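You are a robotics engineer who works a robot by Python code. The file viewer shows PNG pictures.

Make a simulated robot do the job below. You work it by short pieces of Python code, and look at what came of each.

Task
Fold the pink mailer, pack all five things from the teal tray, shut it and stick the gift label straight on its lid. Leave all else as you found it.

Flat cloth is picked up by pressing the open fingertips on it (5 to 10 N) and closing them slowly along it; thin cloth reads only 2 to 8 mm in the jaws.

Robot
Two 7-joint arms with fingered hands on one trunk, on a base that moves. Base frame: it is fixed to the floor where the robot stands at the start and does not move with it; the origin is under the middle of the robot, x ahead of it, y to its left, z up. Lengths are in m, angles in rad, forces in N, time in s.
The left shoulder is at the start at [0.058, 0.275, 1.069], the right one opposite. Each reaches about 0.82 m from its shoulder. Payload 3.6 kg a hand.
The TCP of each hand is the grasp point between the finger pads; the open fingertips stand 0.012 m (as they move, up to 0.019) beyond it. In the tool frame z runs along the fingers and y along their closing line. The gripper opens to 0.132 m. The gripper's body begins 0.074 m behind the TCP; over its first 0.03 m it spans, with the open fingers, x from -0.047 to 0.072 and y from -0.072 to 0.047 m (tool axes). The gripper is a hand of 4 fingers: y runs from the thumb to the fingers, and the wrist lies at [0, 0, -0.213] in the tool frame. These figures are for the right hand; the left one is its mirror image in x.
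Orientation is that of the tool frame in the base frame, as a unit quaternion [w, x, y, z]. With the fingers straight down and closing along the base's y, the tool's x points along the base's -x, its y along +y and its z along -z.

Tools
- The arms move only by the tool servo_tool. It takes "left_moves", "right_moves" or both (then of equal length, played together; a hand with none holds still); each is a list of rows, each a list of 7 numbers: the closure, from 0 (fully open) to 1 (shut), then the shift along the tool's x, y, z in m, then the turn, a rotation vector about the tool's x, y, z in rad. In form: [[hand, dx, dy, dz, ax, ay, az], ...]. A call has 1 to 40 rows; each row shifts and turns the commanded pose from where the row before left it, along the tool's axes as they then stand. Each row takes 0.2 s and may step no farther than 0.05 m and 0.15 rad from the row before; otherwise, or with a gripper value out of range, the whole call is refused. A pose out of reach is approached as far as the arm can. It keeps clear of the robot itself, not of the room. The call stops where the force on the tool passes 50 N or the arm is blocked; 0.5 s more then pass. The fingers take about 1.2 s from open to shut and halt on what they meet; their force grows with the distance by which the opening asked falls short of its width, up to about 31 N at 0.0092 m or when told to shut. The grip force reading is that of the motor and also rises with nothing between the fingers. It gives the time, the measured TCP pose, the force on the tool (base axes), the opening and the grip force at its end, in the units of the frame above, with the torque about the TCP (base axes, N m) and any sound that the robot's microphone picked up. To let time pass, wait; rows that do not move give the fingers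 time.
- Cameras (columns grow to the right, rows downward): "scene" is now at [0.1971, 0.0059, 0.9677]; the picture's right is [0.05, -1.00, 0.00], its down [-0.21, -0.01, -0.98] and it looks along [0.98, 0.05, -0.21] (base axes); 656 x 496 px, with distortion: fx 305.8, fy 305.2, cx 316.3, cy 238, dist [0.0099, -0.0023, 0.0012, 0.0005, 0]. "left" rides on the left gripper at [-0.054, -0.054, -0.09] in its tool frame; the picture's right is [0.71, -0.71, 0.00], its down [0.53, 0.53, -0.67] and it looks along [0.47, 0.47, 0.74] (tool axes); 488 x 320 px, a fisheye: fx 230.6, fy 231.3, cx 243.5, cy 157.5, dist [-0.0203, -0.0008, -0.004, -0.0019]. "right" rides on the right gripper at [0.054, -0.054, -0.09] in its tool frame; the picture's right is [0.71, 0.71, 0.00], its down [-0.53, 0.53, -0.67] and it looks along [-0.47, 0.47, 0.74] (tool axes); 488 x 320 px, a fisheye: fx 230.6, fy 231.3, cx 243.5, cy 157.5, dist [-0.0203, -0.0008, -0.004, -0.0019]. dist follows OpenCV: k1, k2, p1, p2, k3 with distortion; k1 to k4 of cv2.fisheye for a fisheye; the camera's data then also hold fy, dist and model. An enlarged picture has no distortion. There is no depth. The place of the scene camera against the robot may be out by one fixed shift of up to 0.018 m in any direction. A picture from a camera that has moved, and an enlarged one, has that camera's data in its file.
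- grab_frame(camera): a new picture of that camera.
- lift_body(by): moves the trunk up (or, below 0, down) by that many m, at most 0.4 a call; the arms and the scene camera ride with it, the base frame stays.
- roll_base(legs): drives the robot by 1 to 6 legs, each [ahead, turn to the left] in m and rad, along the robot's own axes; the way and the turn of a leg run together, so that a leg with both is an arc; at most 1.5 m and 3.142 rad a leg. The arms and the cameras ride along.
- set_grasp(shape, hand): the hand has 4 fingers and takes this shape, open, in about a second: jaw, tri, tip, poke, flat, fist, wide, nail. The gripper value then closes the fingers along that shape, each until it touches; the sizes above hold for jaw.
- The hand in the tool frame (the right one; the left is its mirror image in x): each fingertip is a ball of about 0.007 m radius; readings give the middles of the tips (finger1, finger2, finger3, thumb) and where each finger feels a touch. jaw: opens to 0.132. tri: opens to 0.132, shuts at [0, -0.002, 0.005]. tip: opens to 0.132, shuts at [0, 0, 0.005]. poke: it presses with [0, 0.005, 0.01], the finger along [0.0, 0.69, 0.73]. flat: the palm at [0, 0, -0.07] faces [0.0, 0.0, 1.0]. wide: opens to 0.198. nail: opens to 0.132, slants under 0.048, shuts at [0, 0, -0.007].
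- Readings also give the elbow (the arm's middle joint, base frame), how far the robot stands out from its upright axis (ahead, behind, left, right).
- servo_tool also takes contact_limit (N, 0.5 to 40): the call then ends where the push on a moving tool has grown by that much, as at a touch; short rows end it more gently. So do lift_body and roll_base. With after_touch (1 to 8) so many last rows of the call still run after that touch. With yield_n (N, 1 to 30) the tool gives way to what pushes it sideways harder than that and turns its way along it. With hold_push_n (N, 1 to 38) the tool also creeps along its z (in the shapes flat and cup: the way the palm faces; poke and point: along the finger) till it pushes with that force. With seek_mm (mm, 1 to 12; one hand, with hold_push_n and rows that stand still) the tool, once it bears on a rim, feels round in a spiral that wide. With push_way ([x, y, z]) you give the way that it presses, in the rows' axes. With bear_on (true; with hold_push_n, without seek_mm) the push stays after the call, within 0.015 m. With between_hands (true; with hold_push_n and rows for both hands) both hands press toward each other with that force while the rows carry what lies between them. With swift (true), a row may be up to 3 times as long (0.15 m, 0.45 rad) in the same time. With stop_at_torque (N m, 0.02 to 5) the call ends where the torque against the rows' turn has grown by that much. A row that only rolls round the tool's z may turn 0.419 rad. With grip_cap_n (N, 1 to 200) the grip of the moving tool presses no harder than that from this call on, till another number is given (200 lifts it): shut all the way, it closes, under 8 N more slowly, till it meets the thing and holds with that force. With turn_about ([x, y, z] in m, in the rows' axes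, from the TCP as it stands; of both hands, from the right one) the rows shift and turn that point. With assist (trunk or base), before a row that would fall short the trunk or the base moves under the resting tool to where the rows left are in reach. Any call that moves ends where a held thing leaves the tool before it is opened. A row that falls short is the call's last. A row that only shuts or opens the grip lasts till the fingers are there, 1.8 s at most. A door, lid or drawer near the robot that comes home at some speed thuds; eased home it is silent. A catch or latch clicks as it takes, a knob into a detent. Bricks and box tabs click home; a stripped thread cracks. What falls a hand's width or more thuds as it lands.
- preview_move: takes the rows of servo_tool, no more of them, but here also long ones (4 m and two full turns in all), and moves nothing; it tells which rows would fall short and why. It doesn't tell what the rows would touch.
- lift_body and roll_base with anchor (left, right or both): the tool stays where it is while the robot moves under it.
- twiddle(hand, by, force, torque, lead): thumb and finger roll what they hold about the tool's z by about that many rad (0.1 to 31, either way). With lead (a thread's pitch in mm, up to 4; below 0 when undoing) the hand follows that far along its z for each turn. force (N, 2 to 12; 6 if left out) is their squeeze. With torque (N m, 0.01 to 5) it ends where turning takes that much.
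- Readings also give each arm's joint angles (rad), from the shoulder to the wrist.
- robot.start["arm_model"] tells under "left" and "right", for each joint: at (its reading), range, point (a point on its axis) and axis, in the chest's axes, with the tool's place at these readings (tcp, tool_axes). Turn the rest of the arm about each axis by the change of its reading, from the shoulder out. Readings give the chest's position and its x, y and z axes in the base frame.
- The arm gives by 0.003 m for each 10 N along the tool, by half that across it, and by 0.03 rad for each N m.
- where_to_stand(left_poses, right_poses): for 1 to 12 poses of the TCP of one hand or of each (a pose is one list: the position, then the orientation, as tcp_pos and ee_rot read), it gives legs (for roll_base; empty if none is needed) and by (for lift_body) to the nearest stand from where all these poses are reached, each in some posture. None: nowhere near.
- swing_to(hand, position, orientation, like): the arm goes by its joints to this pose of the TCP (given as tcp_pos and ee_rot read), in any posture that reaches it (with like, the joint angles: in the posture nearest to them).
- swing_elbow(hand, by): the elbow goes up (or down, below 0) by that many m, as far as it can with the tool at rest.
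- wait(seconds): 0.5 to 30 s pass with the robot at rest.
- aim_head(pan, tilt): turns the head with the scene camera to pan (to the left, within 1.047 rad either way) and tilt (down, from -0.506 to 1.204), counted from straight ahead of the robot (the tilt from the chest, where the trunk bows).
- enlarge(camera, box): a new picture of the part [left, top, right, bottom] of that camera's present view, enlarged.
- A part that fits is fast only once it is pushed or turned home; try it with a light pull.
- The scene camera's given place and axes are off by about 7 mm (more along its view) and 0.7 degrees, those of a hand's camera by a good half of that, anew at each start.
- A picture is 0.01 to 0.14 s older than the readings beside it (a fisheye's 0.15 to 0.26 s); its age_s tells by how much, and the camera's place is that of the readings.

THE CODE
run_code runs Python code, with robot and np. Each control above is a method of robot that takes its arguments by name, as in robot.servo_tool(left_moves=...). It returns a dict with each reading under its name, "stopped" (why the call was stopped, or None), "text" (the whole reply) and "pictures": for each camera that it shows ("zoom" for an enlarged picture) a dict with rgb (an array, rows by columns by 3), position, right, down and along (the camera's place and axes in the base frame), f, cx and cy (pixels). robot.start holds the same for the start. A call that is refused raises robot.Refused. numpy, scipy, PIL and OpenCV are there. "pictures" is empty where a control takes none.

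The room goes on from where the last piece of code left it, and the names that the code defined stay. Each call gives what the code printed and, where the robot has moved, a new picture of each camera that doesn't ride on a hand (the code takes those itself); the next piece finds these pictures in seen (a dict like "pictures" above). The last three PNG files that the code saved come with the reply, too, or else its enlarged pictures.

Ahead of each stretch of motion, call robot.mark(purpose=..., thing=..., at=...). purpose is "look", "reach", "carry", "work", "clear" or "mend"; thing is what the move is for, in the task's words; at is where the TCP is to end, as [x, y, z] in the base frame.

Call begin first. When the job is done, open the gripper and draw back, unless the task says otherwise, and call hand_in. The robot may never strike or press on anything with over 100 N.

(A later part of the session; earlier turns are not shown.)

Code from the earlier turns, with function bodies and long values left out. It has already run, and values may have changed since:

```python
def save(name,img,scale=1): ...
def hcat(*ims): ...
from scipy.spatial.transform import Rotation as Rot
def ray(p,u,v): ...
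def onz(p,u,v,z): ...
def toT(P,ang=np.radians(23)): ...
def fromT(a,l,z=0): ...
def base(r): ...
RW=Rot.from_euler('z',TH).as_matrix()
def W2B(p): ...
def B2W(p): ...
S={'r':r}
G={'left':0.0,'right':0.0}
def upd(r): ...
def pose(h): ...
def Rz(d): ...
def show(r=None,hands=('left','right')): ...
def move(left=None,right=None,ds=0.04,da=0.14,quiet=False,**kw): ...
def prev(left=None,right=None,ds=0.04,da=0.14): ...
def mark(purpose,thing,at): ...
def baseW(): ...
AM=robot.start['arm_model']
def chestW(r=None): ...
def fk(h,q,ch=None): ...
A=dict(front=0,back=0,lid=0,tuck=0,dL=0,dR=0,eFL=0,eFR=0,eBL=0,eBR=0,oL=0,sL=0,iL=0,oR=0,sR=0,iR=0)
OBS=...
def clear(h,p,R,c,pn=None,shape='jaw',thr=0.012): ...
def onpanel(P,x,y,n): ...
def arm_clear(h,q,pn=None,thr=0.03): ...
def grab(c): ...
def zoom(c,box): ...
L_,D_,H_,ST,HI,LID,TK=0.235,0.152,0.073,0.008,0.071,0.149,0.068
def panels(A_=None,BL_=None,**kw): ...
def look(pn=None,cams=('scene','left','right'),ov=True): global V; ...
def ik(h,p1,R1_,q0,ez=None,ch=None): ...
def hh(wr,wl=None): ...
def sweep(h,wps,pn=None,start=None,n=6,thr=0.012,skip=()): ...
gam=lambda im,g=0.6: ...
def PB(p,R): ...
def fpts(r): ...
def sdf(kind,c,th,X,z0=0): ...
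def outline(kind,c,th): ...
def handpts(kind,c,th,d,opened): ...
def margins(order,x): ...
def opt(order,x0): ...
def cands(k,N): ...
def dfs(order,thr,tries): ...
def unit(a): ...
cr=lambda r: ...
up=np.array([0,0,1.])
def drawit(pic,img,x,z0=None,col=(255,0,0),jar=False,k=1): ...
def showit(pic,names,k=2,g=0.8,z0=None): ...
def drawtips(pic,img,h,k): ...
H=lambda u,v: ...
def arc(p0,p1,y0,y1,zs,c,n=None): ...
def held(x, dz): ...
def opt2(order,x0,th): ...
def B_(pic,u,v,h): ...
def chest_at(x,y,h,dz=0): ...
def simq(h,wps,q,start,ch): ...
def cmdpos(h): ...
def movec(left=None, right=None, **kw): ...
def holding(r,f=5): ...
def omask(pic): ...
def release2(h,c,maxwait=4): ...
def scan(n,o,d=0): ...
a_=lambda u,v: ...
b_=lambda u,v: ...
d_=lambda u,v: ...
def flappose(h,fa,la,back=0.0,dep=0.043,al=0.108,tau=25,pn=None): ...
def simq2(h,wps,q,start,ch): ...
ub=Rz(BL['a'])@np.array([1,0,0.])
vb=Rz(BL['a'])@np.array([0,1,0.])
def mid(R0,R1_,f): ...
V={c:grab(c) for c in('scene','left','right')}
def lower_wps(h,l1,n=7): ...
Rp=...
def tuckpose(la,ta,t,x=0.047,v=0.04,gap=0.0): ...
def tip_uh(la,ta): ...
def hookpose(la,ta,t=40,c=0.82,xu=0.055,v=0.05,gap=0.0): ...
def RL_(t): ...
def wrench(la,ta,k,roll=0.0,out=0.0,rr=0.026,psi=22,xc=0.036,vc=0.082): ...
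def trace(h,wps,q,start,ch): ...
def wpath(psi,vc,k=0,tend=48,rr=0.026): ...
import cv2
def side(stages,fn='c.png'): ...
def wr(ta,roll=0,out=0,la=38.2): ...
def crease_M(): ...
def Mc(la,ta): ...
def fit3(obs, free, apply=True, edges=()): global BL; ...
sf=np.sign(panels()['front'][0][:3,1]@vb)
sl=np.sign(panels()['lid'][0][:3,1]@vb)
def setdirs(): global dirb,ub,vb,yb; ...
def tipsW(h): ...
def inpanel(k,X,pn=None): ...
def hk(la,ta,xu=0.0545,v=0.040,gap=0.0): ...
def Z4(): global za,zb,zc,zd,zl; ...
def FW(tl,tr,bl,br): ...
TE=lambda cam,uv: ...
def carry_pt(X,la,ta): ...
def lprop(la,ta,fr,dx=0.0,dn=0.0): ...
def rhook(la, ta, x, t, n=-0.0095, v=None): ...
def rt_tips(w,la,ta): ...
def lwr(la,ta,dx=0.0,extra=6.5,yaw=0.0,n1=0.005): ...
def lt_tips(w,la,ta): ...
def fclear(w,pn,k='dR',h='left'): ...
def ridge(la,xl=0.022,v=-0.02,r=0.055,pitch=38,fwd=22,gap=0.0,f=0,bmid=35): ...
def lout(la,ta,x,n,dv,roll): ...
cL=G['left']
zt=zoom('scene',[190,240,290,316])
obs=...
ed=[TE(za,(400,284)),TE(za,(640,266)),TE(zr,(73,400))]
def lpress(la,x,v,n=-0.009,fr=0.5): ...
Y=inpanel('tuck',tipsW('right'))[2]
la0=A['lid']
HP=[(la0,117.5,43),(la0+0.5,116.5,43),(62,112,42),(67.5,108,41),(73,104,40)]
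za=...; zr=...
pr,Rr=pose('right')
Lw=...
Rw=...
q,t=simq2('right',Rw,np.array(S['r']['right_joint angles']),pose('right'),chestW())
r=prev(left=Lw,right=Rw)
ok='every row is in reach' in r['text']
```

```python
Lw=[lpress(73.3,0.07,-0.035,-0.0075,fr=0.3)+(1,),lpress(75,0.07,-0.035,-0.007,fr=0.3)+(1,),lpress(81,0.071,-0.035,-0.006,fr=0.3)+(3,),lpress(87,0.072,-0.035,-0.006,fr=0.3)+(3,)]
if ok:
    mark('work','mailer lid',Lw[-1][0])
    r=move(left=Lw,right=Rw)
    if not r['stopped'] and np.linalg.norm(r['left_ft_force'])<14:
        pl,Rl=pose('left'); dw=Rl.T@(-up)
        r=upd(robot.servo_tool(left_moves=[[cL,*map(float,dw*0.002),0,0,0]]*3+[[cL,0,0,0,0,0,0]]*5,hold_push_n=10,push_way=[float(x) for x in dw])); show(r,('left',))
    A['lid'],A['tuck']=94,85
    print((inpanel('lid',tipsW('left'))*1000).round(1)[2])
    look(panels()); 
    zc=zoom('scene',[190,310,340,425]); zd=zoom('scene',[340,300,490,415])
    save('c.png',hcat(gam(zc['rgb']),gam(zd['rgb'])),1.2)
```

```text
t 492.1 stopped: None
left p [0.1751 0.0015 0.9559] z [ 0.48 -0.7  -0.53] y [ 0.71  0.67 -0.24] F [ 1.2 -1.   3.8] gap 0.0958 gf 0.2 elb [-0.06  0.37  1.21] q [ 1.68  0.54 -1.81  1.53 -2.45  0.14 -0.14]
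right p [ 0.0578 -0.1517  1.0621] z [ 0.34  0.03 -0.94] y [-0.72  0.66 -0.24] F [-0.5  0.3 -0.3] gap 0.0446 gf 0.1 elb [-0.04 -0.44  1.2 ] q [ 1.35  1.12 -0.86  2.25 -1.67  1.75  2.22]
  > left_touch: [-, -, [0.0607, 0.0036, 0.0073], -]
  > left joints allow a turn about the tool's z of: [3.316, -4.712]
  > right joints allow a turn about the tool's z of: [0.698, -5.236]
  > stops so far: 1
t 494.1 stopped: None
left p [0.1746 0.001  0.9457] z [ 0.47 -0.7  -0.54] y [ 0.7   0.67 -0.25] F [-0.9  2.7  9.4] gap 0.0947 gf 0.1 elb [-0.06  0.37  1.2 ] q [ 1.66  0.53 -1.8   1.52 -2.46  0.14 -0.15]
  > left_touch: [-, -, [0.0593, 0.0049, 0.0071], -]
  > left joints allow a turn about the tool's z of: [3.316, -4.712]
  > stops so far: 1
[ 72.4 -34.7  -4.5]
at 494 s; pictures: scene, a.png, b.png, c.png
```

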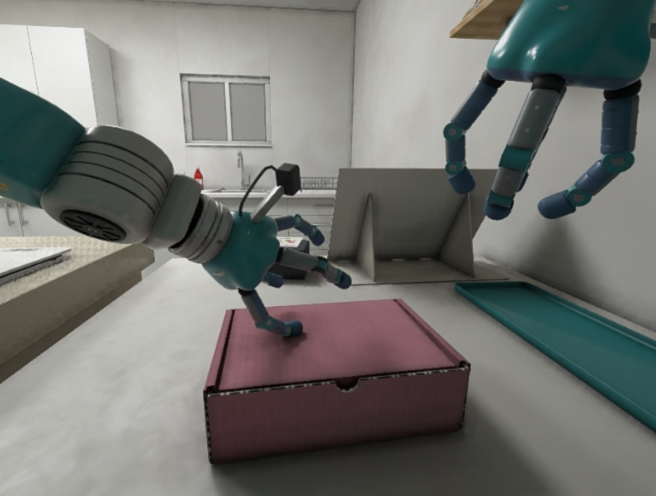

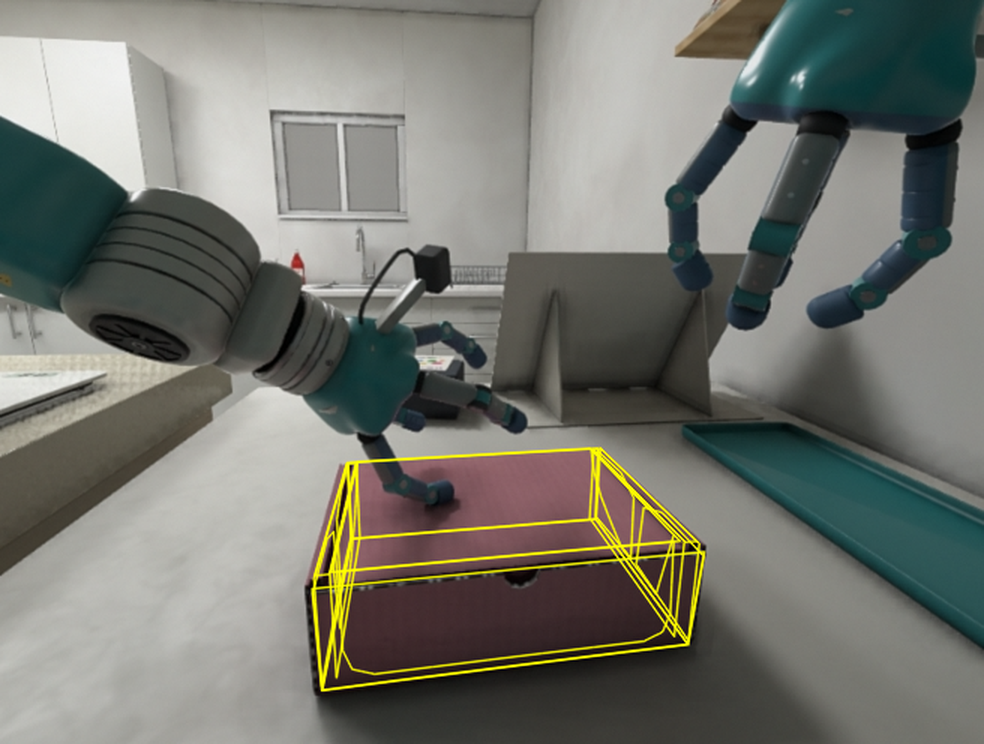

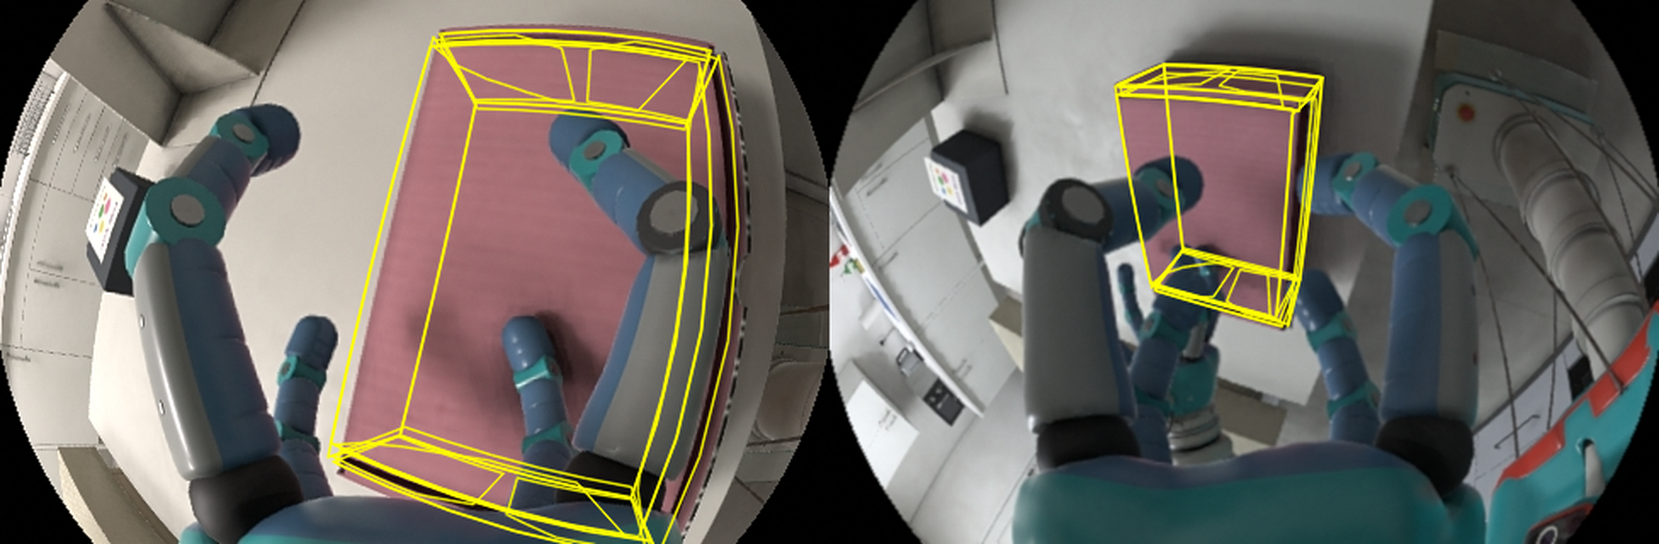

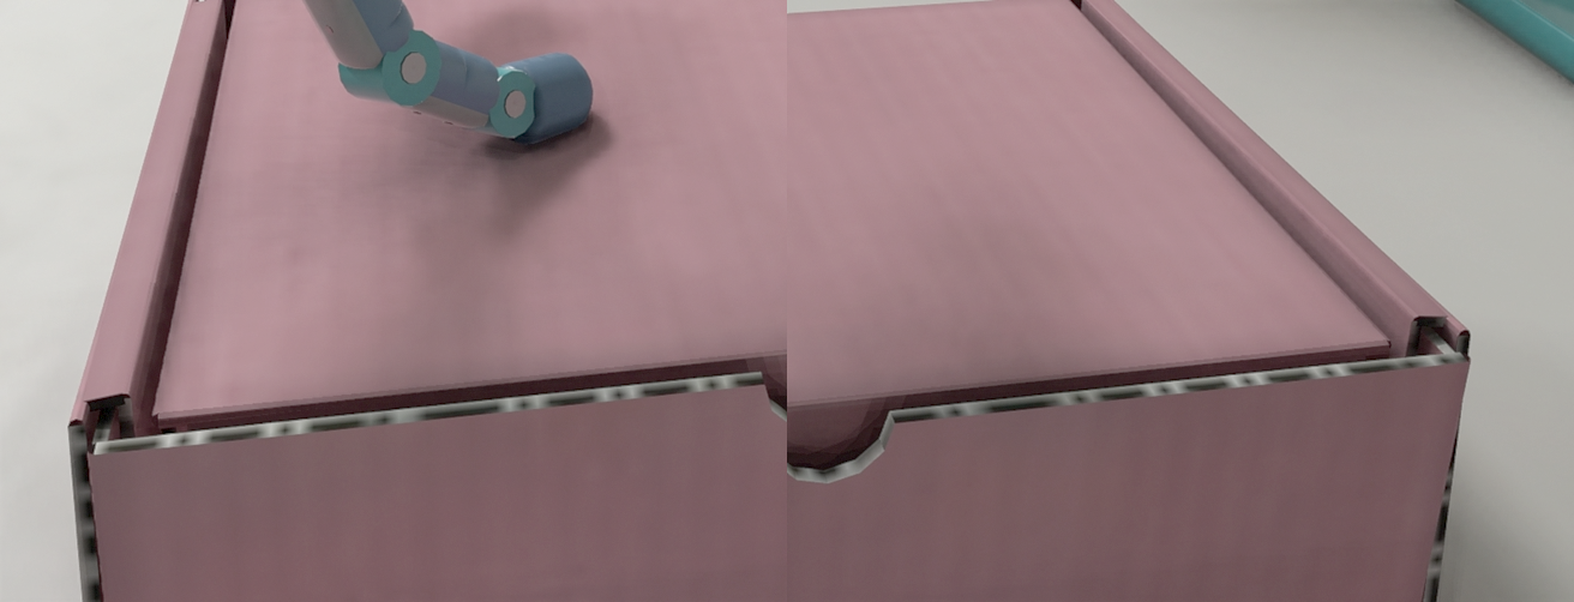

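```python
print(baseW(),S['r']['trunk travel left (down, up)'],S['r']['stands out'])
def Rlab(yaw,pitch):  # thumb on top, hand pointing along yaw, pitched down
    y_,p_=np.radians([yaw,pitch]); z=np.array([np.cos(y_)*np.cos(p_),np.sin(y_)*np.cos(p_),-np.sin(p_)])
    y=-up+z*(up@z); y/=np.linalg.norm(y); return np.c_[np.cross(y,z),y,z]
def best(h,p,R,ch,seeds=None):
    lo,hi=np.array(AM[h]['range']).T; res=[]
    for ez in(0.95,1.02,1.1,1.18):
        for q0 in seeds or([1.2,0.6,-1.2,2.0,-2.3,1.4,2.3],[0.8,0.4,-0.8,1.8,-2.3,0.8,0],[0.8,0.4,-0.8,1.8,0.5,-0.8,0],[0.8,0.4,-0.8,1.8,-2.3,0.8,-2]):
            q,e=ik(h,p,R,np.array(q0,float),ez,ch)
            if e<0.002:
                el=fk(h,q,ch)[2][3]; res.append((round(float(np.minimum(q-lo,hi-q).min()),2),ez,el.round(2).tolist(),q.round(2).tolist()))
    return res
for h,stand in(('right',(-0.44,0.05,-5)),('left',(-0.44,-0.04,15))):
    ch=chest_at(*stand); print(h,'place')
    for x in best(h,np.array([0.10,-0.047,0.945]),Rlab(4,27),ch): print('  ',x)
```

```text
(np.float64(-0.37785423546800556), np.float64(0.014557220070781748), np.float64(7.458015470855173)) [-0.43, 0.246] [0.602, 0.259, 0.383, 0.559]
right place
   (0.6, 0.95, [-0.2, -0.31, 0.95], [0.77, 0.35, -0.87, 1.9, -0.1, -1.4, -2.11])
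   (0.05, 1.02, [-0.11, -0.3, 1.21], [1.68, 0.55, -1.88, 1.91, -2.81, 1.27, 2.09])
   (0.05, 1.02, [-0.11, -0.3, 1.21], [1.68, 0.55, -1.88, 1.91, -2.81, 1.27, 2.09])
   (0.59, 1.02, [-0.16, -0.34, 1.02], [1.01, 0.51, -1.15, 1.91, 0.04, -1.41, -1.79])
   (0.05, 1.1, [-0.11, -0.3, 1.21], [1.69, 0.54, -1.89, 1.91, -2.81, 1.27, 2.11])
   (0.05, 1.1, [-0.11, -0.3, 1.21], [1.69, 0.54, -1.89, 1.91, -2.81, 1.27, 2.11])
   (0.6, 1.1, [-0.13, -0.34, 1.1], [1.29, 0.59, -1.45, 1.91, 0.17, -1.38, -1.47])
   (0.05, 1.18, [-0.11, -0.29, 1.21], [1.7, 0.54, -1.91, 1.91, -2.81, 1.26, 2.13])
   (0.05, 1.18, [-0.11, -0.29, 1.21], [1.7, 0.54, -1.91, 1.91, -2.81, 1.26, 2.13])
   (0.6, 1.18, [-0.12, -0.31, 1.18], [1.58, 0.57, -1.77, 1.91, 0.29, -1.31, -1.15])
left place
   (0.05, 0.95, [-0.16, 0.21, 1.12], [1.52, 0.02, -1.53, 1.39, -2.81, 1.39, 1.76])
   (0.05, 0.95, [-0.16, 0.21, 1.12], [1.52, 0.02, -1.53, 1.39, -2.81, 1.39, 1.76])
   (0.12, 0.95, [-0.25, 0.16, 0.95], [0.82, -0.28, -0.82, 1.37, -0.45, -1.34, -2.19])
   (0.05, 1.02, [-0.16, 0.21, 1.12], [1.52, 0.02, -1.54, 1.39, -2.81, 1.39, 1.77])
   (0.05, 1.02, [-0.16, 0.21, 1.12], [1.52, 0.02, -1.54, 1.39, -2.81, 1.39, 1.77])
   (0.34, 1.02, [-0.19, 0.21, 1.02], [1.16, -0.07, -1.17, 1.39, -0.05, -1.44, -1.78])
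   (0.05, 1.1, [-0.16, 0.21, 1.12], [1.52, 0.02, -1.54, 1.39, -2.81, 1.39, 1.77])
   (0.05, 1.1, [-0.16, 0.21, 1.12], [1.52, 0.02, -1.54, 1.39, -2.81, 1.39, 1.77])
   (0.41, 1.1, [-0.16, 0.21, 1.1], [1.46, 0.01, -1.47, 1.39, 0.26, -1.41, -1.44])
   (0.27, 1.18, [-0.16, 0.19, 1.18], [1.76, -0.0, -1.78, 1.39, -2.59, 1.27, 2.01])
   (0.27, 1.18, [-0.16, 0.19, 1.18], [1.76, -0.0, -1.78, 1.39, -2.59, 1.28, 2.01])
   (0.4, 1.18, [-0.16, 0.18, 1.18], [1.76, -0.0, -1.78, 1.39, 0.55, -1.27, -1.13])
at 494 s; pictures: none, as the robot has not moved
```

```python
s0=robot.start
for h in('left','right'): print(h,s0[h+'_tcp_pos'],Rot.from_quat(np.roll(s0[h+'_ee_rot'],-1)).as_matrix()[:,[2,1]].T.round(2).tolist(),s0[h+'_joint angles'],s0[h+'_elbow'])
print(s0['stands out'],s0['chest position'])
print(OBS)
pl,Rl=pose('left'); ql=np.array(S['r']['left_joint angles']); ch=chestW()
def rel(p):
    b=baseW(); return Rz(b[2]).T@(np.array(p)-np.array([b[0],b[1],0]))
def unrel(p):
    b=baseW(); return Rz(b[2])@np.array(p)+np.array([b[0],b[1],0])
print(rel(pl),rel(pose('right')[0]))
for tgt,R1 in((unrel([0.52,0.06,1.11]),Rl),(unrel([0.52,0.14,1.11]),Rz(20)@Rl),(unrel([0.55,0.17,1.11]),Rz(35)@Rl)):
    q,t=simq2('left',[(pl+up*0.03,Rl,cL),(tgt,R1,cL)],ql,(pl,Rl),ch); print(t,rel(fk('left',q,ch)[2][3]).round(2))
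```

```text
left [0.4143, 0.2396, 1.0944] [[-0.0, 0.0, -1.0], [0.0, 1.0, 0.0]] [1.775, 1.131, -0.92, 1.745, -1.143, 2.011, -0.415] [0.2841, 0.4607, 1.1766]
right [0.459, -0.1534, 1.107] [[0.0, 0.0, -1.0], [0.0, 1.0, 0.0]] [2.025, 0.897, -1.229, 1.456, -1.114, 1.88, 2.667] [0.3108, -0.3821, 1.2233]
[0.539, 0.25, 0.533, 0.448] [0.0163, -0.0004, 1.048]
{'table': ([-0.001, -0.59, 0.0], [0.75, 0.37, 0.82]), 'island': ([0, 0.39, 0], [0.7, 2, 0.905]), 'tray': ([0.04, -0.512, 0.8], [0.46, -0.336, 0.838]), 'wall': ([-2, -1, 0], [2, -0.61, 3]), 'card': ([0.5, -0.53, 0.8], [0.7, -0.08, 1.09]), 'disp': ([0.52, -0.02, 0.8], [0.66, 0.12, 0.91]), 'shelf': ([-0.75, -0.62, 1.41], [0.7, -0.38, 1.8])}
[ 0.546  -0.0851  0.9457] [ 0.41   -0.2229  1.0617]
y 0.36..0.43 z 1.23..1.38 err 0.000 margin 0.27(j3) |j6|min 0.02 end [ 2.27  0.95 -2.3   1.88 -2.31 -0.22 -0.02] [0.26 0.39 1.38]
y 0.36..0.52 z 1.23..1.33 err 0.000 margin 0.40(j4) |j6|min 0.12 end [ 2.08  1.27 -2.01  2.11 -2.16  0.28 -0.18] [0.23 0.48 1.33]
y 0.36..0.53 z 1.23..1.30 err 0.000 margin 0.41(j4) |j6|min 0.12 end [ 1.89  1.28 -1.76  2.1  -2.26  0.6  -0.02] [0.24 0.49 1.3 ]
at 494 s; pictures: none, as the robot has not moved
```

```python
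FLIP=[np.array([1.0,0.2,-1.0,1.6,0.0,-1.2,-1.6])]
ch=chestW(); hd=baseW()[2]
pT=unrel([0.60,0.15,1.11]); RT=Rlab(hd-9,0)
print('travel'); [print('  ',x, rel(x[2]).round(2)) for x in best('left',pT,RT,ch,FLIP)]
for st in((1.30,0.08,180),(1.30,0.12,176)):
    c2=chest_at(*st); print('pick',st); [print('  ',x) for x in best('left',np.array([0.668,0.028,0.904]),Rlab(171,0),c2,FLIP)]
for st in((-0.43,-0.02,5),(-0.43,-0.02,12)):
    c2=chest_at(*st); print('place',st); [print('  ',x) for x in best('left',np.array([0.10,-0.047,0.945]),Rlab(4,27),c2,FLIP)]
qT,e=ik('left',pT,RT,FLIP[0],1.03,ch); print(qT.round(2),e)
p1=pl+np.array([-0.02,0.04,0.10]); q1,t=simq2('left',[(p1,Rl,cL)],ql,(pl,Rl),ch); print(t)
wrn=(*pose('right'),G['right'])
for f in np.linspace(0,1,9):
    q=q1+(qT-q1)*f; p,R,pts,ax=fk('left',q,ch); print(round(f,2),p.round(2),R[:,2].round(2),'elb',pts[3].round(2),clear('left',p,R,cL,thr=0.05),hh(wrn,(p,R,cL)))
```

```text
travel
   (0.48, 0.95, [-0.18, 0.42, 0.95], [0.69, 0.46, -0.48, 2.03, -0.2, -1.05, -2.34]) [0.25 0.38 0.95]
   (0.47, 1.02, [-0.16, 0.48, 1.02], [0.86, 0.72, -0.75, 2.04, -0.2, -1.12, -1.97]) [0.28 0.43 1.02]
   (0.46, 1.1, [-0.15, 0.51, 1.1], [1.11, 0.9, -1.09, 2.05, -0.18, -1.17, -1.63]) [0.29 0.46 1.1 ]
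   (0.46, 1.18, [-0.13, 0.5, 1.18], [1.42, 0.98, -1.47, 2.06, -0.15, -1.22, -1.32]) [0.31 0.45 1.18]
pick (1.3, 0.08, 180)
   (0.74, 0.95, [1.03, -0.25, 0.95], [0.8, 0.34, -1.08, 1.39, -0.81, -0.93, -1.46])
   (0.82, 1.02, [0.98, -0.25, 1.02], [1.08, 0.42, -1.5, 1.4, -0.6, -1.14, -1.16])
   (0.58, 1.1, [0.95, -0.21, 1.1], [1.41, 0.36, -1.98, 1.39, -0.31, -1.31, -0.8])
   (0.05, 1.18, [0.95, -0.11, 1.16], [1.72, 0.09, -2.52, 1.38, 0.1, -1.36, -0.33])
pick (1.3, 0.12, 176)
   (0.92, 0.95, [1.03, -0.25, 0.95], [0.71, 0.52, -1.04, 1.56, -0.79, -0.95, -1.46])
   (0.84, 1.02, [0.98, -0.25, 1.02], [0.99, 0.62, -1.45, 1.56, -0.64, -1.17, -1.17])
   (0.62, 1.1, [0.93, -0.21, 1.1], [1.34, 0.57, -1.94, 1.56, -0.4, -1.35, -0.82])
   (0.05, 1.18, [0.92, -0.1, 1.17], [1.69, 0.28, -2.52, 1.54, -0.01, -1.46, -0.32])
place (-0.43, -0.02, 5)
   (0.3, 0.95, [-0.19, 0.19, 0.95], [0.85, -0.1, -0.91, 1.54, -0.38, -1.55, -2.04])
   (0.38, 1.02, [-0.13, 0.22, 1.02], [1.14, 0.07, -1.2, 1.55, -0.04, -1.63, -1.68])
   (0.42, 1.1, [-0.1, 0.22, 1.1], [1.42, 0.14, -1.48, 1.55, 0.27, -1.59, -1.36])
   (0.53, 1.18, [-0.1, 0.19, 1.18], [1.71, 0.13, -1.77, 1.55, 0.55, -1.46, -1.06])
place (-0.43, -0.02, 12)
   (0.14, 0.95, [-0.23, 0.17, 0.95], [0.82, -0.26, -0.86, 1.4, -0.46, -1.41, -2.14])
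   (0.34, 1.02, [-0.17, 0.22, 1.02], [1.16, -0.06, -1.18, 1.42, -0.06, -1.52, -1.74])
   (0.41, 1.1, [-0.14, 0.22, 1.1], [1.46, 0.01, -1.47, 1.42, 0.27, -1.48, -1.41])
   (0.4, 1.18, [-0.14, 0.19, 1.18], [1.76, -0.0, -1.77, 1.42, 0.57, -1.35, -1.1])
[ 0.89  0.74 -0.79  2.04 -0.19 -1.12 -1.92] 1.507441685289352e-07
y 0.38..0.39 z 1.23..1.30 err 0.000 margin 0.45(j5) |j6|min 0.06 end [ 1.95  0.72 -1.95  1.73 -2.3   0.06 -0.09]
0.0 [0.15 0.04 1.05] [ 0.47 -0.7  -0.54] elb [-0.1   0.39  1.3 ] [] Rf3/Lthtip 117
0.12 [ 0.11 -0.01  1.06] [ 0.31 -0.87 -0.39] elb [-0.09  0.41  1.26] [] Rf3/Lthtip 66
0.25 [ 0.08 -0.03  1.1 ] [ 0.25 -0.96 -0.14] elb [-0.08  0.42  1.23] [] Rbody/Lthtip 55
0.38 [ 0.08 -0.03  1.15] [ 0.29 -0.95  0.13] elb [-0.09  0.43  1.19] [] Rf3/Lf3tip 55
0.5 [ 0.1  -0.    1.19] [ 0.43 -0.83  0.35] elb [-0.09  0.44  1.16] [] Rbody/Lf3tip 75
0.62 [0.14 0.05 1.21] [ 0.62 -0.64  0.46] elb [-0.1   0.45  1.12] [] Rbody/Lf3 131
0.75 [0.17 0.11 1.2 ] [ 0.81 -0.41  0.42] elb [-0.12  0.46  1.09] [] Rf3/Lf3 187
0.88 [0.19 0.18 1.17] [ 0.95 -0.19  0.26] elb [-0.14  0.48  1.06] [] Rf3/Lf3 239
1.0 [0.2  0.24 1.11] [ 1.   -0.03 -0.  ] elb [-0.16  0.48  1.03] [] Rf3/Lf3 288
at 494 s; pictures: none, as the robot has not moved
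```

```python
pr,Rr=pose('right')
pT=unrel([0.60,0.13,1.11]); qT,e=ik('left',pT,RT,FLIP[0],0.97,ch); print(qT.round(2),rel(fk('left',qT,ch)[2][3]).round(2))
p1=pl+np.array([-0.012,0.11,0.115]); pr1=pr+np.array([0.0,-0.015,0.055])
Lw=[(pl+np.array([0,0.005,0.025]),Rl,cL),(p1,Rl,cL)]; Rw=[(pr1,Rr,G['right'],4)]
q1,t=simq2('left',Lw,ql,(pl,Rl),ch); print(t)
mins=[]
for f in np.linspace(0,1,17):
    q=q1+(qT-q1)*f; p,R,pts,ax=fk('left',q,ch); mins.append((int(hh((pr1,Rr,G['right']),(p,R,cL)).split()[-1]),clear('left',p,R,cL,thr=0.06)+arm_clear('left',q)))
print(min(m[0] for m in mins),[m[1] for m in mins if m[1]])
r=prev(left=Lw,right=Rw)
def quat(R): return [float(x) for x in np.roll(Rot.from_matrix(RW@R).as_quat(),1)]
def swing(h,p,R,q):
    r=upd(robot.swing_to(hand=h,position=[float(x) for x in W2B(p)],orientation=quat(R),like=[float(x) for x in q])); show(r,(h,)); return r
if 'every row is in reach' in r['text'] and min(m[0] for m in mins)>80:
    mark('clear','mailer lid',pT)
    r=move(left=Lw,right=Rw)
    zc=zoom('scene',[190,310,340,425]); zd=zoom('scene',[340,300,490,415])
    r=swing('left',pT,RT,qT); print(r['stands out'])
    zc2=zoom('scene',[190,310,340,425]); zd2=zoom('scene',[340,300,490,415])
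    save('c.png',np.vstack([hcat(gam(zc['rgb']),gam(zd['rgb'])),hcat(gam(zc2['rgb']),gam(zd2['rgb']))]),1.1)
```

```text
[ 0.76  0.5  -0.59  2.01 -0.24 -1.1  -2.21] [0.27 0.38 0.97]
y 0.37..0.42 z 1.22..1.33 err 0.000 margin 0.43(j3) |j6|min 0.02 end [ 2.06  0.84 -2.14  1.74 -2.32 -0.14 -0.07]
62 []
5 rows: every row is in reach
left fingertips at the last pose, as now bent (base frame): [[1.065, 0.2, 1.098], [1.076, 0.15, 1.04], [1.128, 0.197, 1.011], [1.118, 0.247, 1.067]]
right fingertips at the last pose, as now bent (base frame): [[1.095, 0.519, 1.103], [1.113, 0.483, 1.103], [1.079, 0.465, 1.117], [1.061, 0.502, 1.117]]
at 494 s; pictures: scene
```

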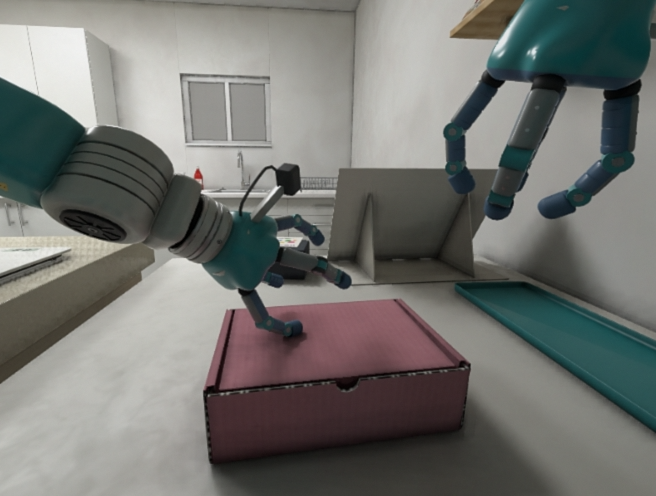

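```python
pT=unrel([0.60,0.16,1.11]); qT,e=ik('left',pT,RT,FLIP[0],0.96,ch); print(qT.round(2),rel(fk('left',qT,ch)[2][3]).round(2))
p1=pl+np.array([0.01,0.13,0.125]); pr1=pr+np.array([0.0,-0.03,0.055]); R1l=Rz(8)@Rl
Lw=[(pl+np.array([0,0.005,0.025]),Rl,cL),(p1,R1l,cL)]; Rw=[(pr1,Rr,G['right'],4)]
q1,t=simq2('left',Lw,ql,(pl,Rl),ch); print(t)
print(simq2('right',Rw,np.array(S['r']['right_joint angles']),(pr,Rr),ch)[1])
mins=[]
for f in np.linspace(0,1,17):
    q=q1+(qT-q1)*f; p,R,pts,ax=fk('left',q,ch); mins.append((int(hh((pr1,Rr,G['right']),(p,R,cL)).split()[-1]),clear('left',p,R,cL,thr=0.06)+arm_clear('left',q)))
print(min(m[0] for m in mins),[m[1] for m in mins if m[1]])
r=prev(left=Lw,right=Rw)
if 'every row is in reach' in r['text'] and min(m[0] for m in mins)>90:
    mark('clear','mailer lid',pT)
    r=move(left=Lw,right=Rw)
    zc=zoom('scene',[190,310,340,425]); zd=zoom('scene',[340,300,490,415])
    r=swing('left',pT,RT,qT); print(r['stands out'])
    zc2=zoom('scene',[190,310,340,425]); zd2=zoom('scene',[340,300,490,415])
    save('c.png',np.vstack([hcat(gam(zc['rgb']),gam(zd['rgb'])),hcat(gam(zc2['rgb']),gam(zd2['rgb']))]),1.1)
```

```text
[ 0.69  0.53 -0.5   2.04 -0.18 -1.04 -2.29] [0.25 0.4  0.96]
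y 0.37..0.43 z 1.22..1.33 err 0.000 margin 0.44(j3) |j6|min 0.03 end [ 2.06  0.86 -2.12  1.73 -2.26 -0.03 -0.06]
y -0.46..-0.44 z 1.20..1.22 err 0.000 margin 0.22(j6) |j6|min 1.75 end [ 1.4   1.23 -0.77  2.2  -1.53  1.79  2.11]
81 []
6 rows: every row is in reach
left fingertips at the last pose, as now bent (base frame): [[1.052, 0.168, 1.108], [1.07, 0.12, 1.051], [1.115, 0.173, 1.021], [1.099, 0.222, 1.077]]
right fingertips at the last pose, as now bent (base frame): [[1.089, 0.533, 1.103], [1.107, 0.497, 1.103], [1.073, 0.479, 1.117], [1.055, 0.516, 1.117]]
at 494 s; pictures: scene
```

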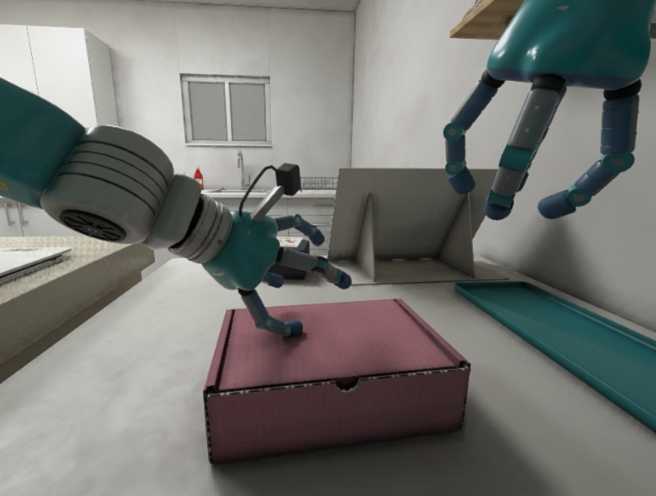

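```python
mark('clear','mailer lid',pT)
r=move(left=Lw,right=Rw)
zc=zoom('scene',[190,310,340,425]); zd=zoom('scene',[340,300,490,415])
q1=np.array(r['left_joint angles']); ch=chestW(); mins=[]
for f in np.linspace(0,1,17):
    q=q1+(qT-q1)*f; p,R,pts,ax=fk('left',q,ch); mins.append((int(hh((*pose('right'),G['right']),(p,R,cL)).split()[-1]),clear('left',p,R,cL,thr=0.06)+arm_clear('left',q)))
print(min(m[0] for m in mins),[m[1] for m in mins if m[1]])
if min(m[0] for m in mins)>60 and not any(m[1] for m in mins):
    r=swing('left',pT,RT,qT); print(r['stands out'])
zc2=zoom('scene',[190,310,340,425]); zd2=zoom('scene',[340,300,490,415])
save('c.png',np.vstack([hcat(gam(zc['rgb']),gam(zd['rgb'])),hcat(gam(zc2['rgb']),gam(zd2['rgb']))]),1.1)
```

```text
t 495.9 stopped: None
left p [0.1848 0.1305 1.0648] z [ 0.57 -0.63 -0.53] y [ 0.6   0.76 -0.25] F [0.4 0.  0.5] gap 0.0975 gf 0.0 elb [-0.13  0.43  1.32] q [ 2.05  0.87 -2.1   1.74 -2.23 -0.02 -0.1 ]
right p [ 0.0569 -0.1802  1.1173] z [ 0.34  0.03 -0.94] y [-0.72  0.66 -0.24] F [0.3 0.1 0.6] gap 0.0446 gf 0.0 elb [-0.07 -0.46  1.24] q [ 1.48  1.25 -0.84  2.2  -1.5   1.75  2.12]
  > left joints allow a turn about the tool's z of: [3.491, -6.283]
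  > right joints allow a turn about the tool's z of: [0.873, -5.061]
  > stops so far: 1
80 []
t 499.2 stopped: None
left p [0.1957 0.2503 1.1094] z [ 1.   -0.03  0.  ] y [ 0.  0. -1.] F [-0.6  0.1  0.3] gap 0.0975 gf 0.0 elb [-0.13  0.47  1.27] q [ 1.81  0.96 -1.96  2.07 -0.12 -1.25 -0.94]
  > stops so far: 1
[0.622, 0.259, 0.498, 0.575]
at 499 s; pictures: scene, c.png
```

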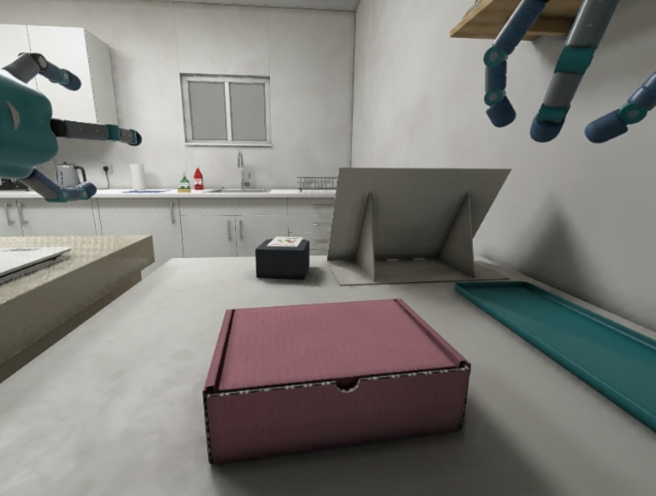

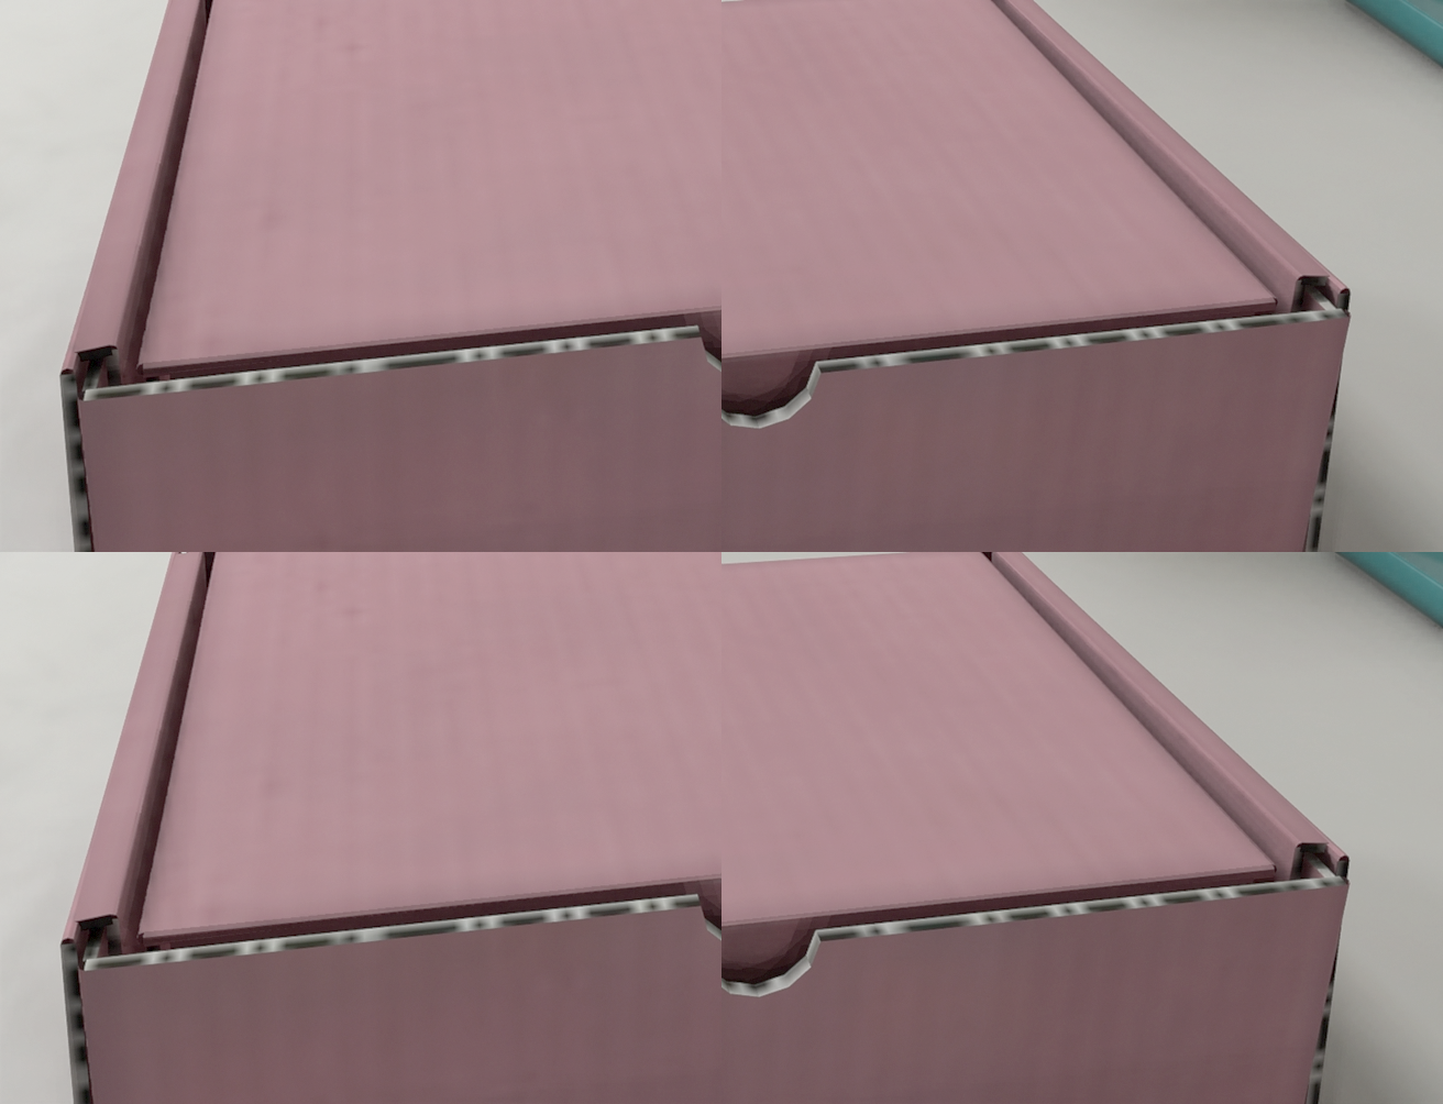

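```python
def simlegs(legs,b=None,off=0.07):
    a,l,h=base(S['r']) if b is None else b; h=np.radians(h); c=np.array([a,l])+off*np.array([np.cos(h),np.sin(h)]); out=[]
    for d,t in legs:
        k=np.sinc(t/2/np.pi); c=c+d*k*np.array([np.cos(h+t/2),np.sin(h+t/2)]); h+=t
        out.append([*(c-off*np.array([np.cos(h),np.sin(h)])).round(3),round(np.degrees(h),1)])
    return np.array(out)
b=base(S['r']); print(b)
dh=np.radians((270.7-b[2])%360)
legs=[[-0.11,0.6],[0.0,dh-0.6],[1.0,0.0],[0.95,0.0]]
print(simlegs(legs))
mark('reach','gift label',[0.76,0.012,0.93])
r=upd(robot.roll_base(legs=[[float(x) for x in l] for l in legs])); print(r['stopped'],r['time'],base(r),r['stands out'])
```

```text
[   1.1279   -0.5846 -172.6566]
[[   1.209   -0.502 -138.3  ]
 [   1.156   -0.479  -89.3  ]
 [   1.168   -1.478  -89.3  ]
 [   1.18    -2.428  -89.3  ]]
None 513.3 [  1.3255  -2.4906 -85.9681] [0.623, 0.256, 0.499, 0.575]
at 513 s; pictures: scene
```

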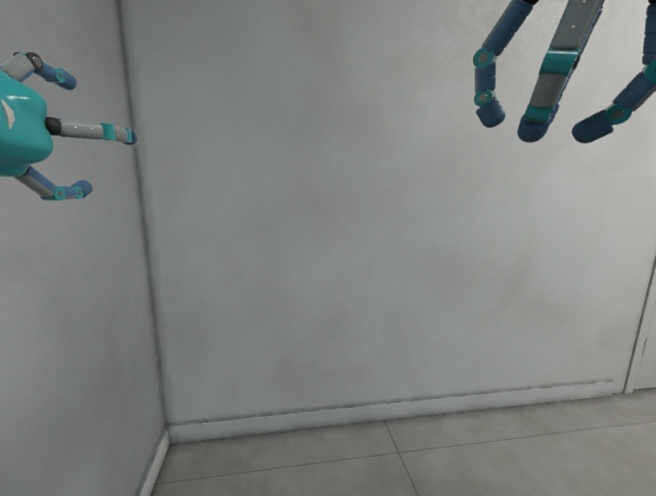

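```python
sc=grab('scene')
W2T=lambda p: toT(W2B(p))
for uv in((169,443),(152,494),(400,421),(610,394)): print(uv,W2T(onz(sc,*uv,0)).round(3))
print('elbows',[W2T(B2W(S['r'][h+'_elbow'])).round(3) for h in('left','right')],'hand',W2T(pose('left')[0]).round(3))
lc=grab('left'); rc=grab('right'); save('a.png',hcat(lc['rgb'],rc['rgb']),1.6)
```

```text
(169, 443) [ 1.767 -3.808  0.   ]
(152, 494) [ 1.756 -3.605  0.   ]
(400, 421) [ 0.795 -3.799  0.   ]
(610, 394) [-0.312 -3.84   0.   ]
elbows [array([ 1.77 , -2.767,  1.268]), array([ 0.837, -2.78 ,  1.238])] hand [ 1.532 -3.08   1.111]
at 513 s; pictures: a.png
```

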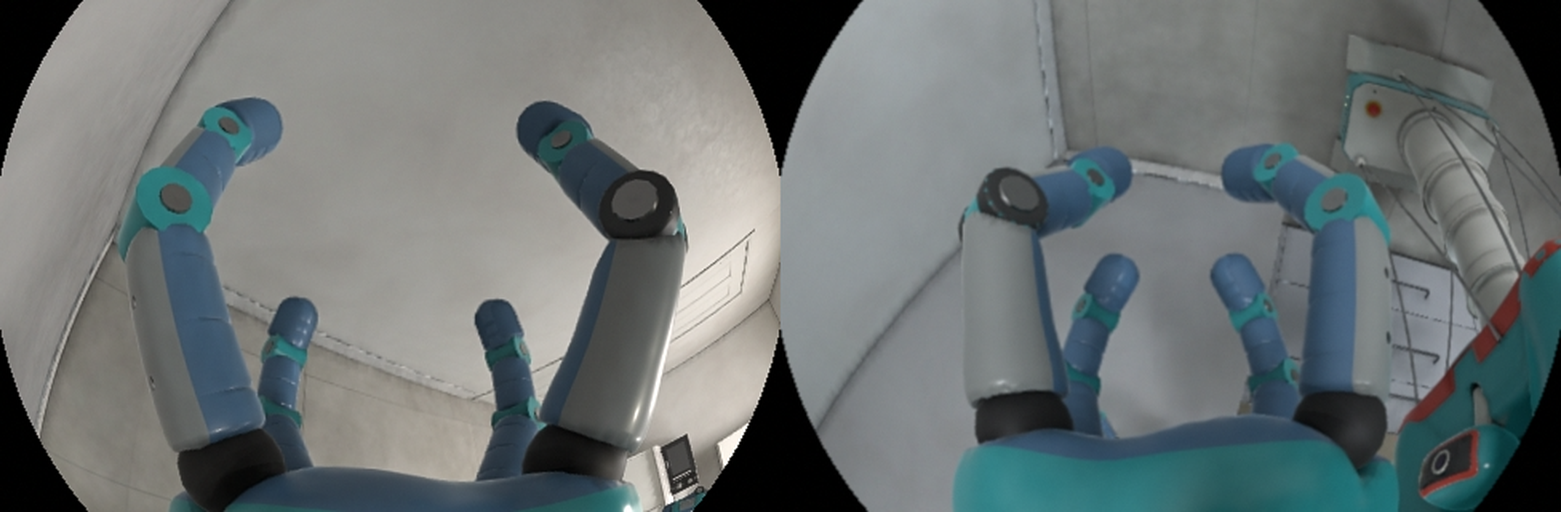

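```python
zr=zoom('right',[230,70,400,280]); save('a.png',gam(zr['rgb']),2); print(zr['rgb'].shape)
save('b.png',gam(rc['rgb']),3)
```

```text
(488, 488, 3)
at 513 s; pictures: a.png, b.png
```

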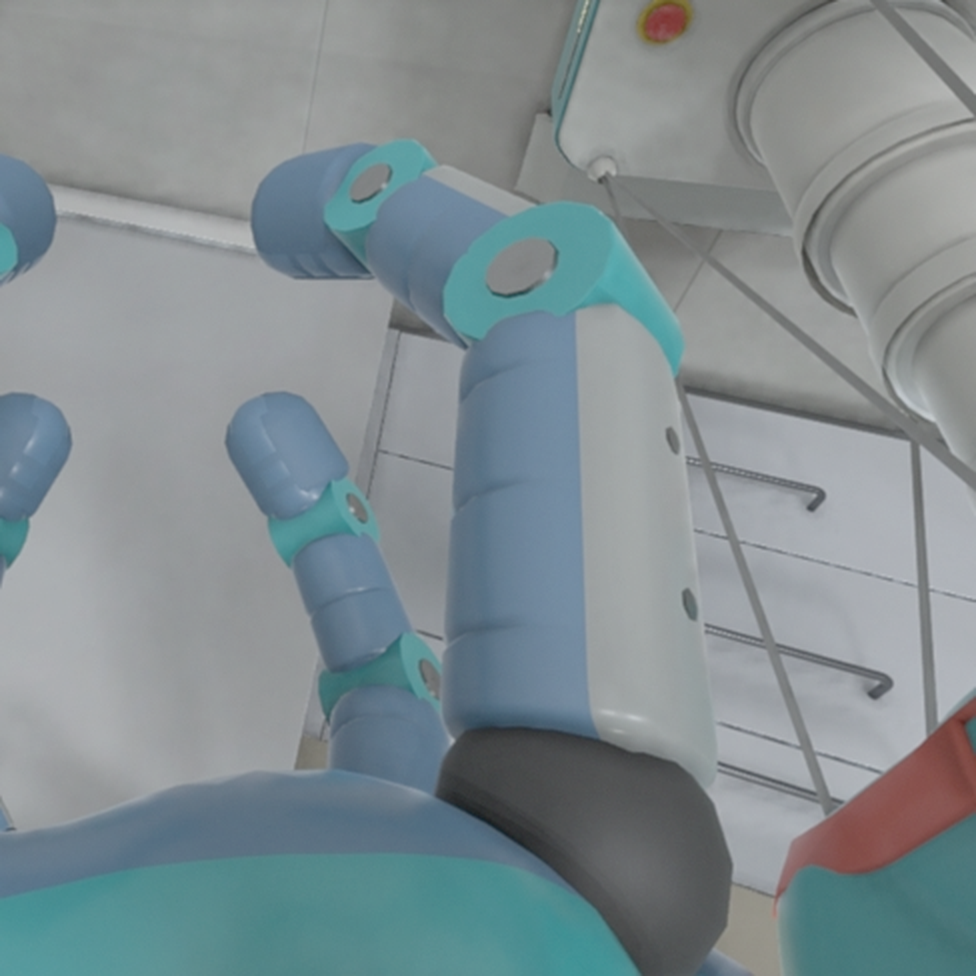

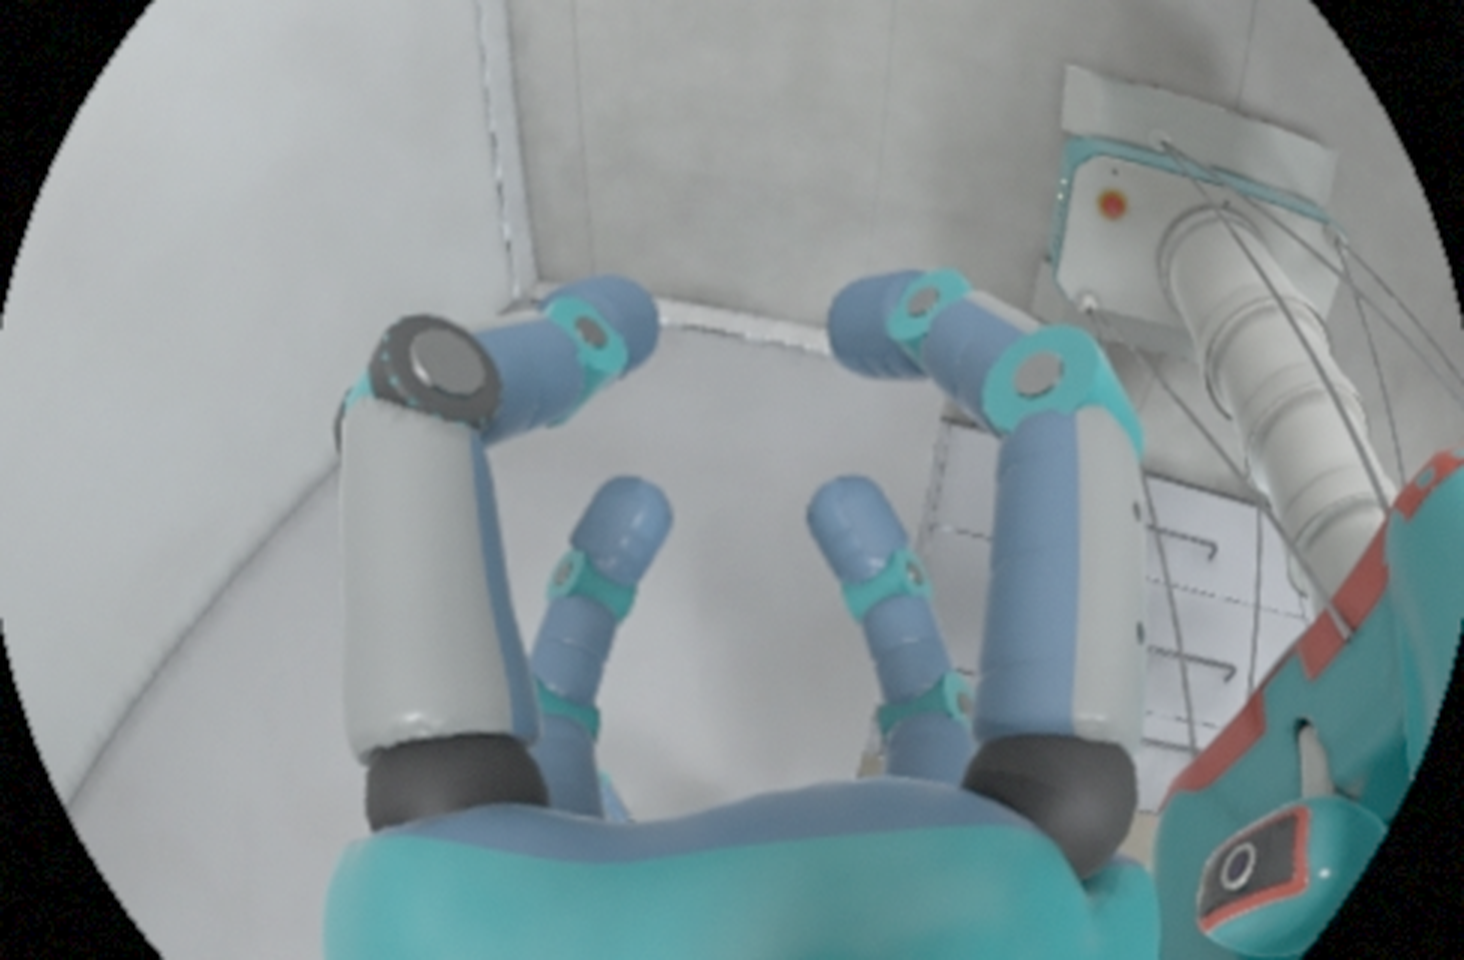

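```python
def onplane(p,u,v,P0_,n):
    o,w=ray(p,u,v); return o+w*((P0_-o)@n)/(w@n)
T2W=lambda a,l,z=0: B2W(fromT(a,l,z))
for uv in((680/3,300/3),(820/3,325/3),(540/3,283/3),(520/3,100/3)): print('floor',W2T(onz(rc,*uv,0)).round(3))
nA=T2W(1,0)-T2W(0,0)
for a0 in(1.77,1.80):
    print(a0,[W2T(onplane(zr,u/2,v/2,T2W(a0,0),nA)).round(3) for u,v in((392,300),(370,430),(300,745))])
print('drawer',[W2T(onplane(zr,u/2,v/2,T2W(1.85,0),nA)).round(3) for u,v in((400,330),(700,393),(315,738),(750,890))])
q=np.array(S['r']['left_joint angles']); print([W2T(x).round(3) for x in fk('left',q)[2]])
print(S['r']['left_ft_force'],S['r']['stops so far'],S['r']['text'][:300])
```

```text
floor [ 1.751 -3.424  0.   ]
floor [ 1.745 -3.115  0.   ]
floor [ 1.767 -3.787  0.   ]
floor [ 1.317 -3.785  0.   ]
1.77 [array([ 1.77 , -2.84 ,  0.118]), array([ 1.77 , -2.834,  0.419]), array([ 1.77 , -2.84 ,  0.856])]
1.8 [array([ 1.8  , -2.838,  0.074]), array([ 1.8  , -2.832,  0.388]), array([ 1.8  , -2.838,  0.842])]
drawer [array([ 1.85 , -2.812,  0.081]), array([ 1.85 , -2.359,  0.071]), array([ 1.85 , -2.822,  0.806]), array([ 1.85 , -2.42 ,  0.806])]
[array([ 1.541, -2.504,  1.154]), array([ 1.603, -2.52 ,  1.178]), array([ 1.659, -2.588,  1.21 ]), array([ 1.771, -2.768,  1.271]), array([ 1.705, -2.819,  1.222]), array([ 1.55 , -2.867,  1.113]), array([ 1.546, -2.922,  1.113])]
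[-0.3, 0.0, 0.4] 1 time: 513.3
left_tcp_pos: [2.9076, -1.6428, 1.1108]
left_ee_rot: [0.112, -0.113, 0.699, -0.697]
left_ft_force: [-0.3, 0.0, 0.4]
left_torque: [0.01, 0.0, 0.0]
left_finger_gap: 0.0975
left_finger_force: 0.1
left_shape: jaw
left_fingertips: [[-0.0551, -0.001, 0.0048], [0.0003, 0.0538, 0.0048], [0.0542,
at 513 s; pictures: none, as the robot has not moved
```

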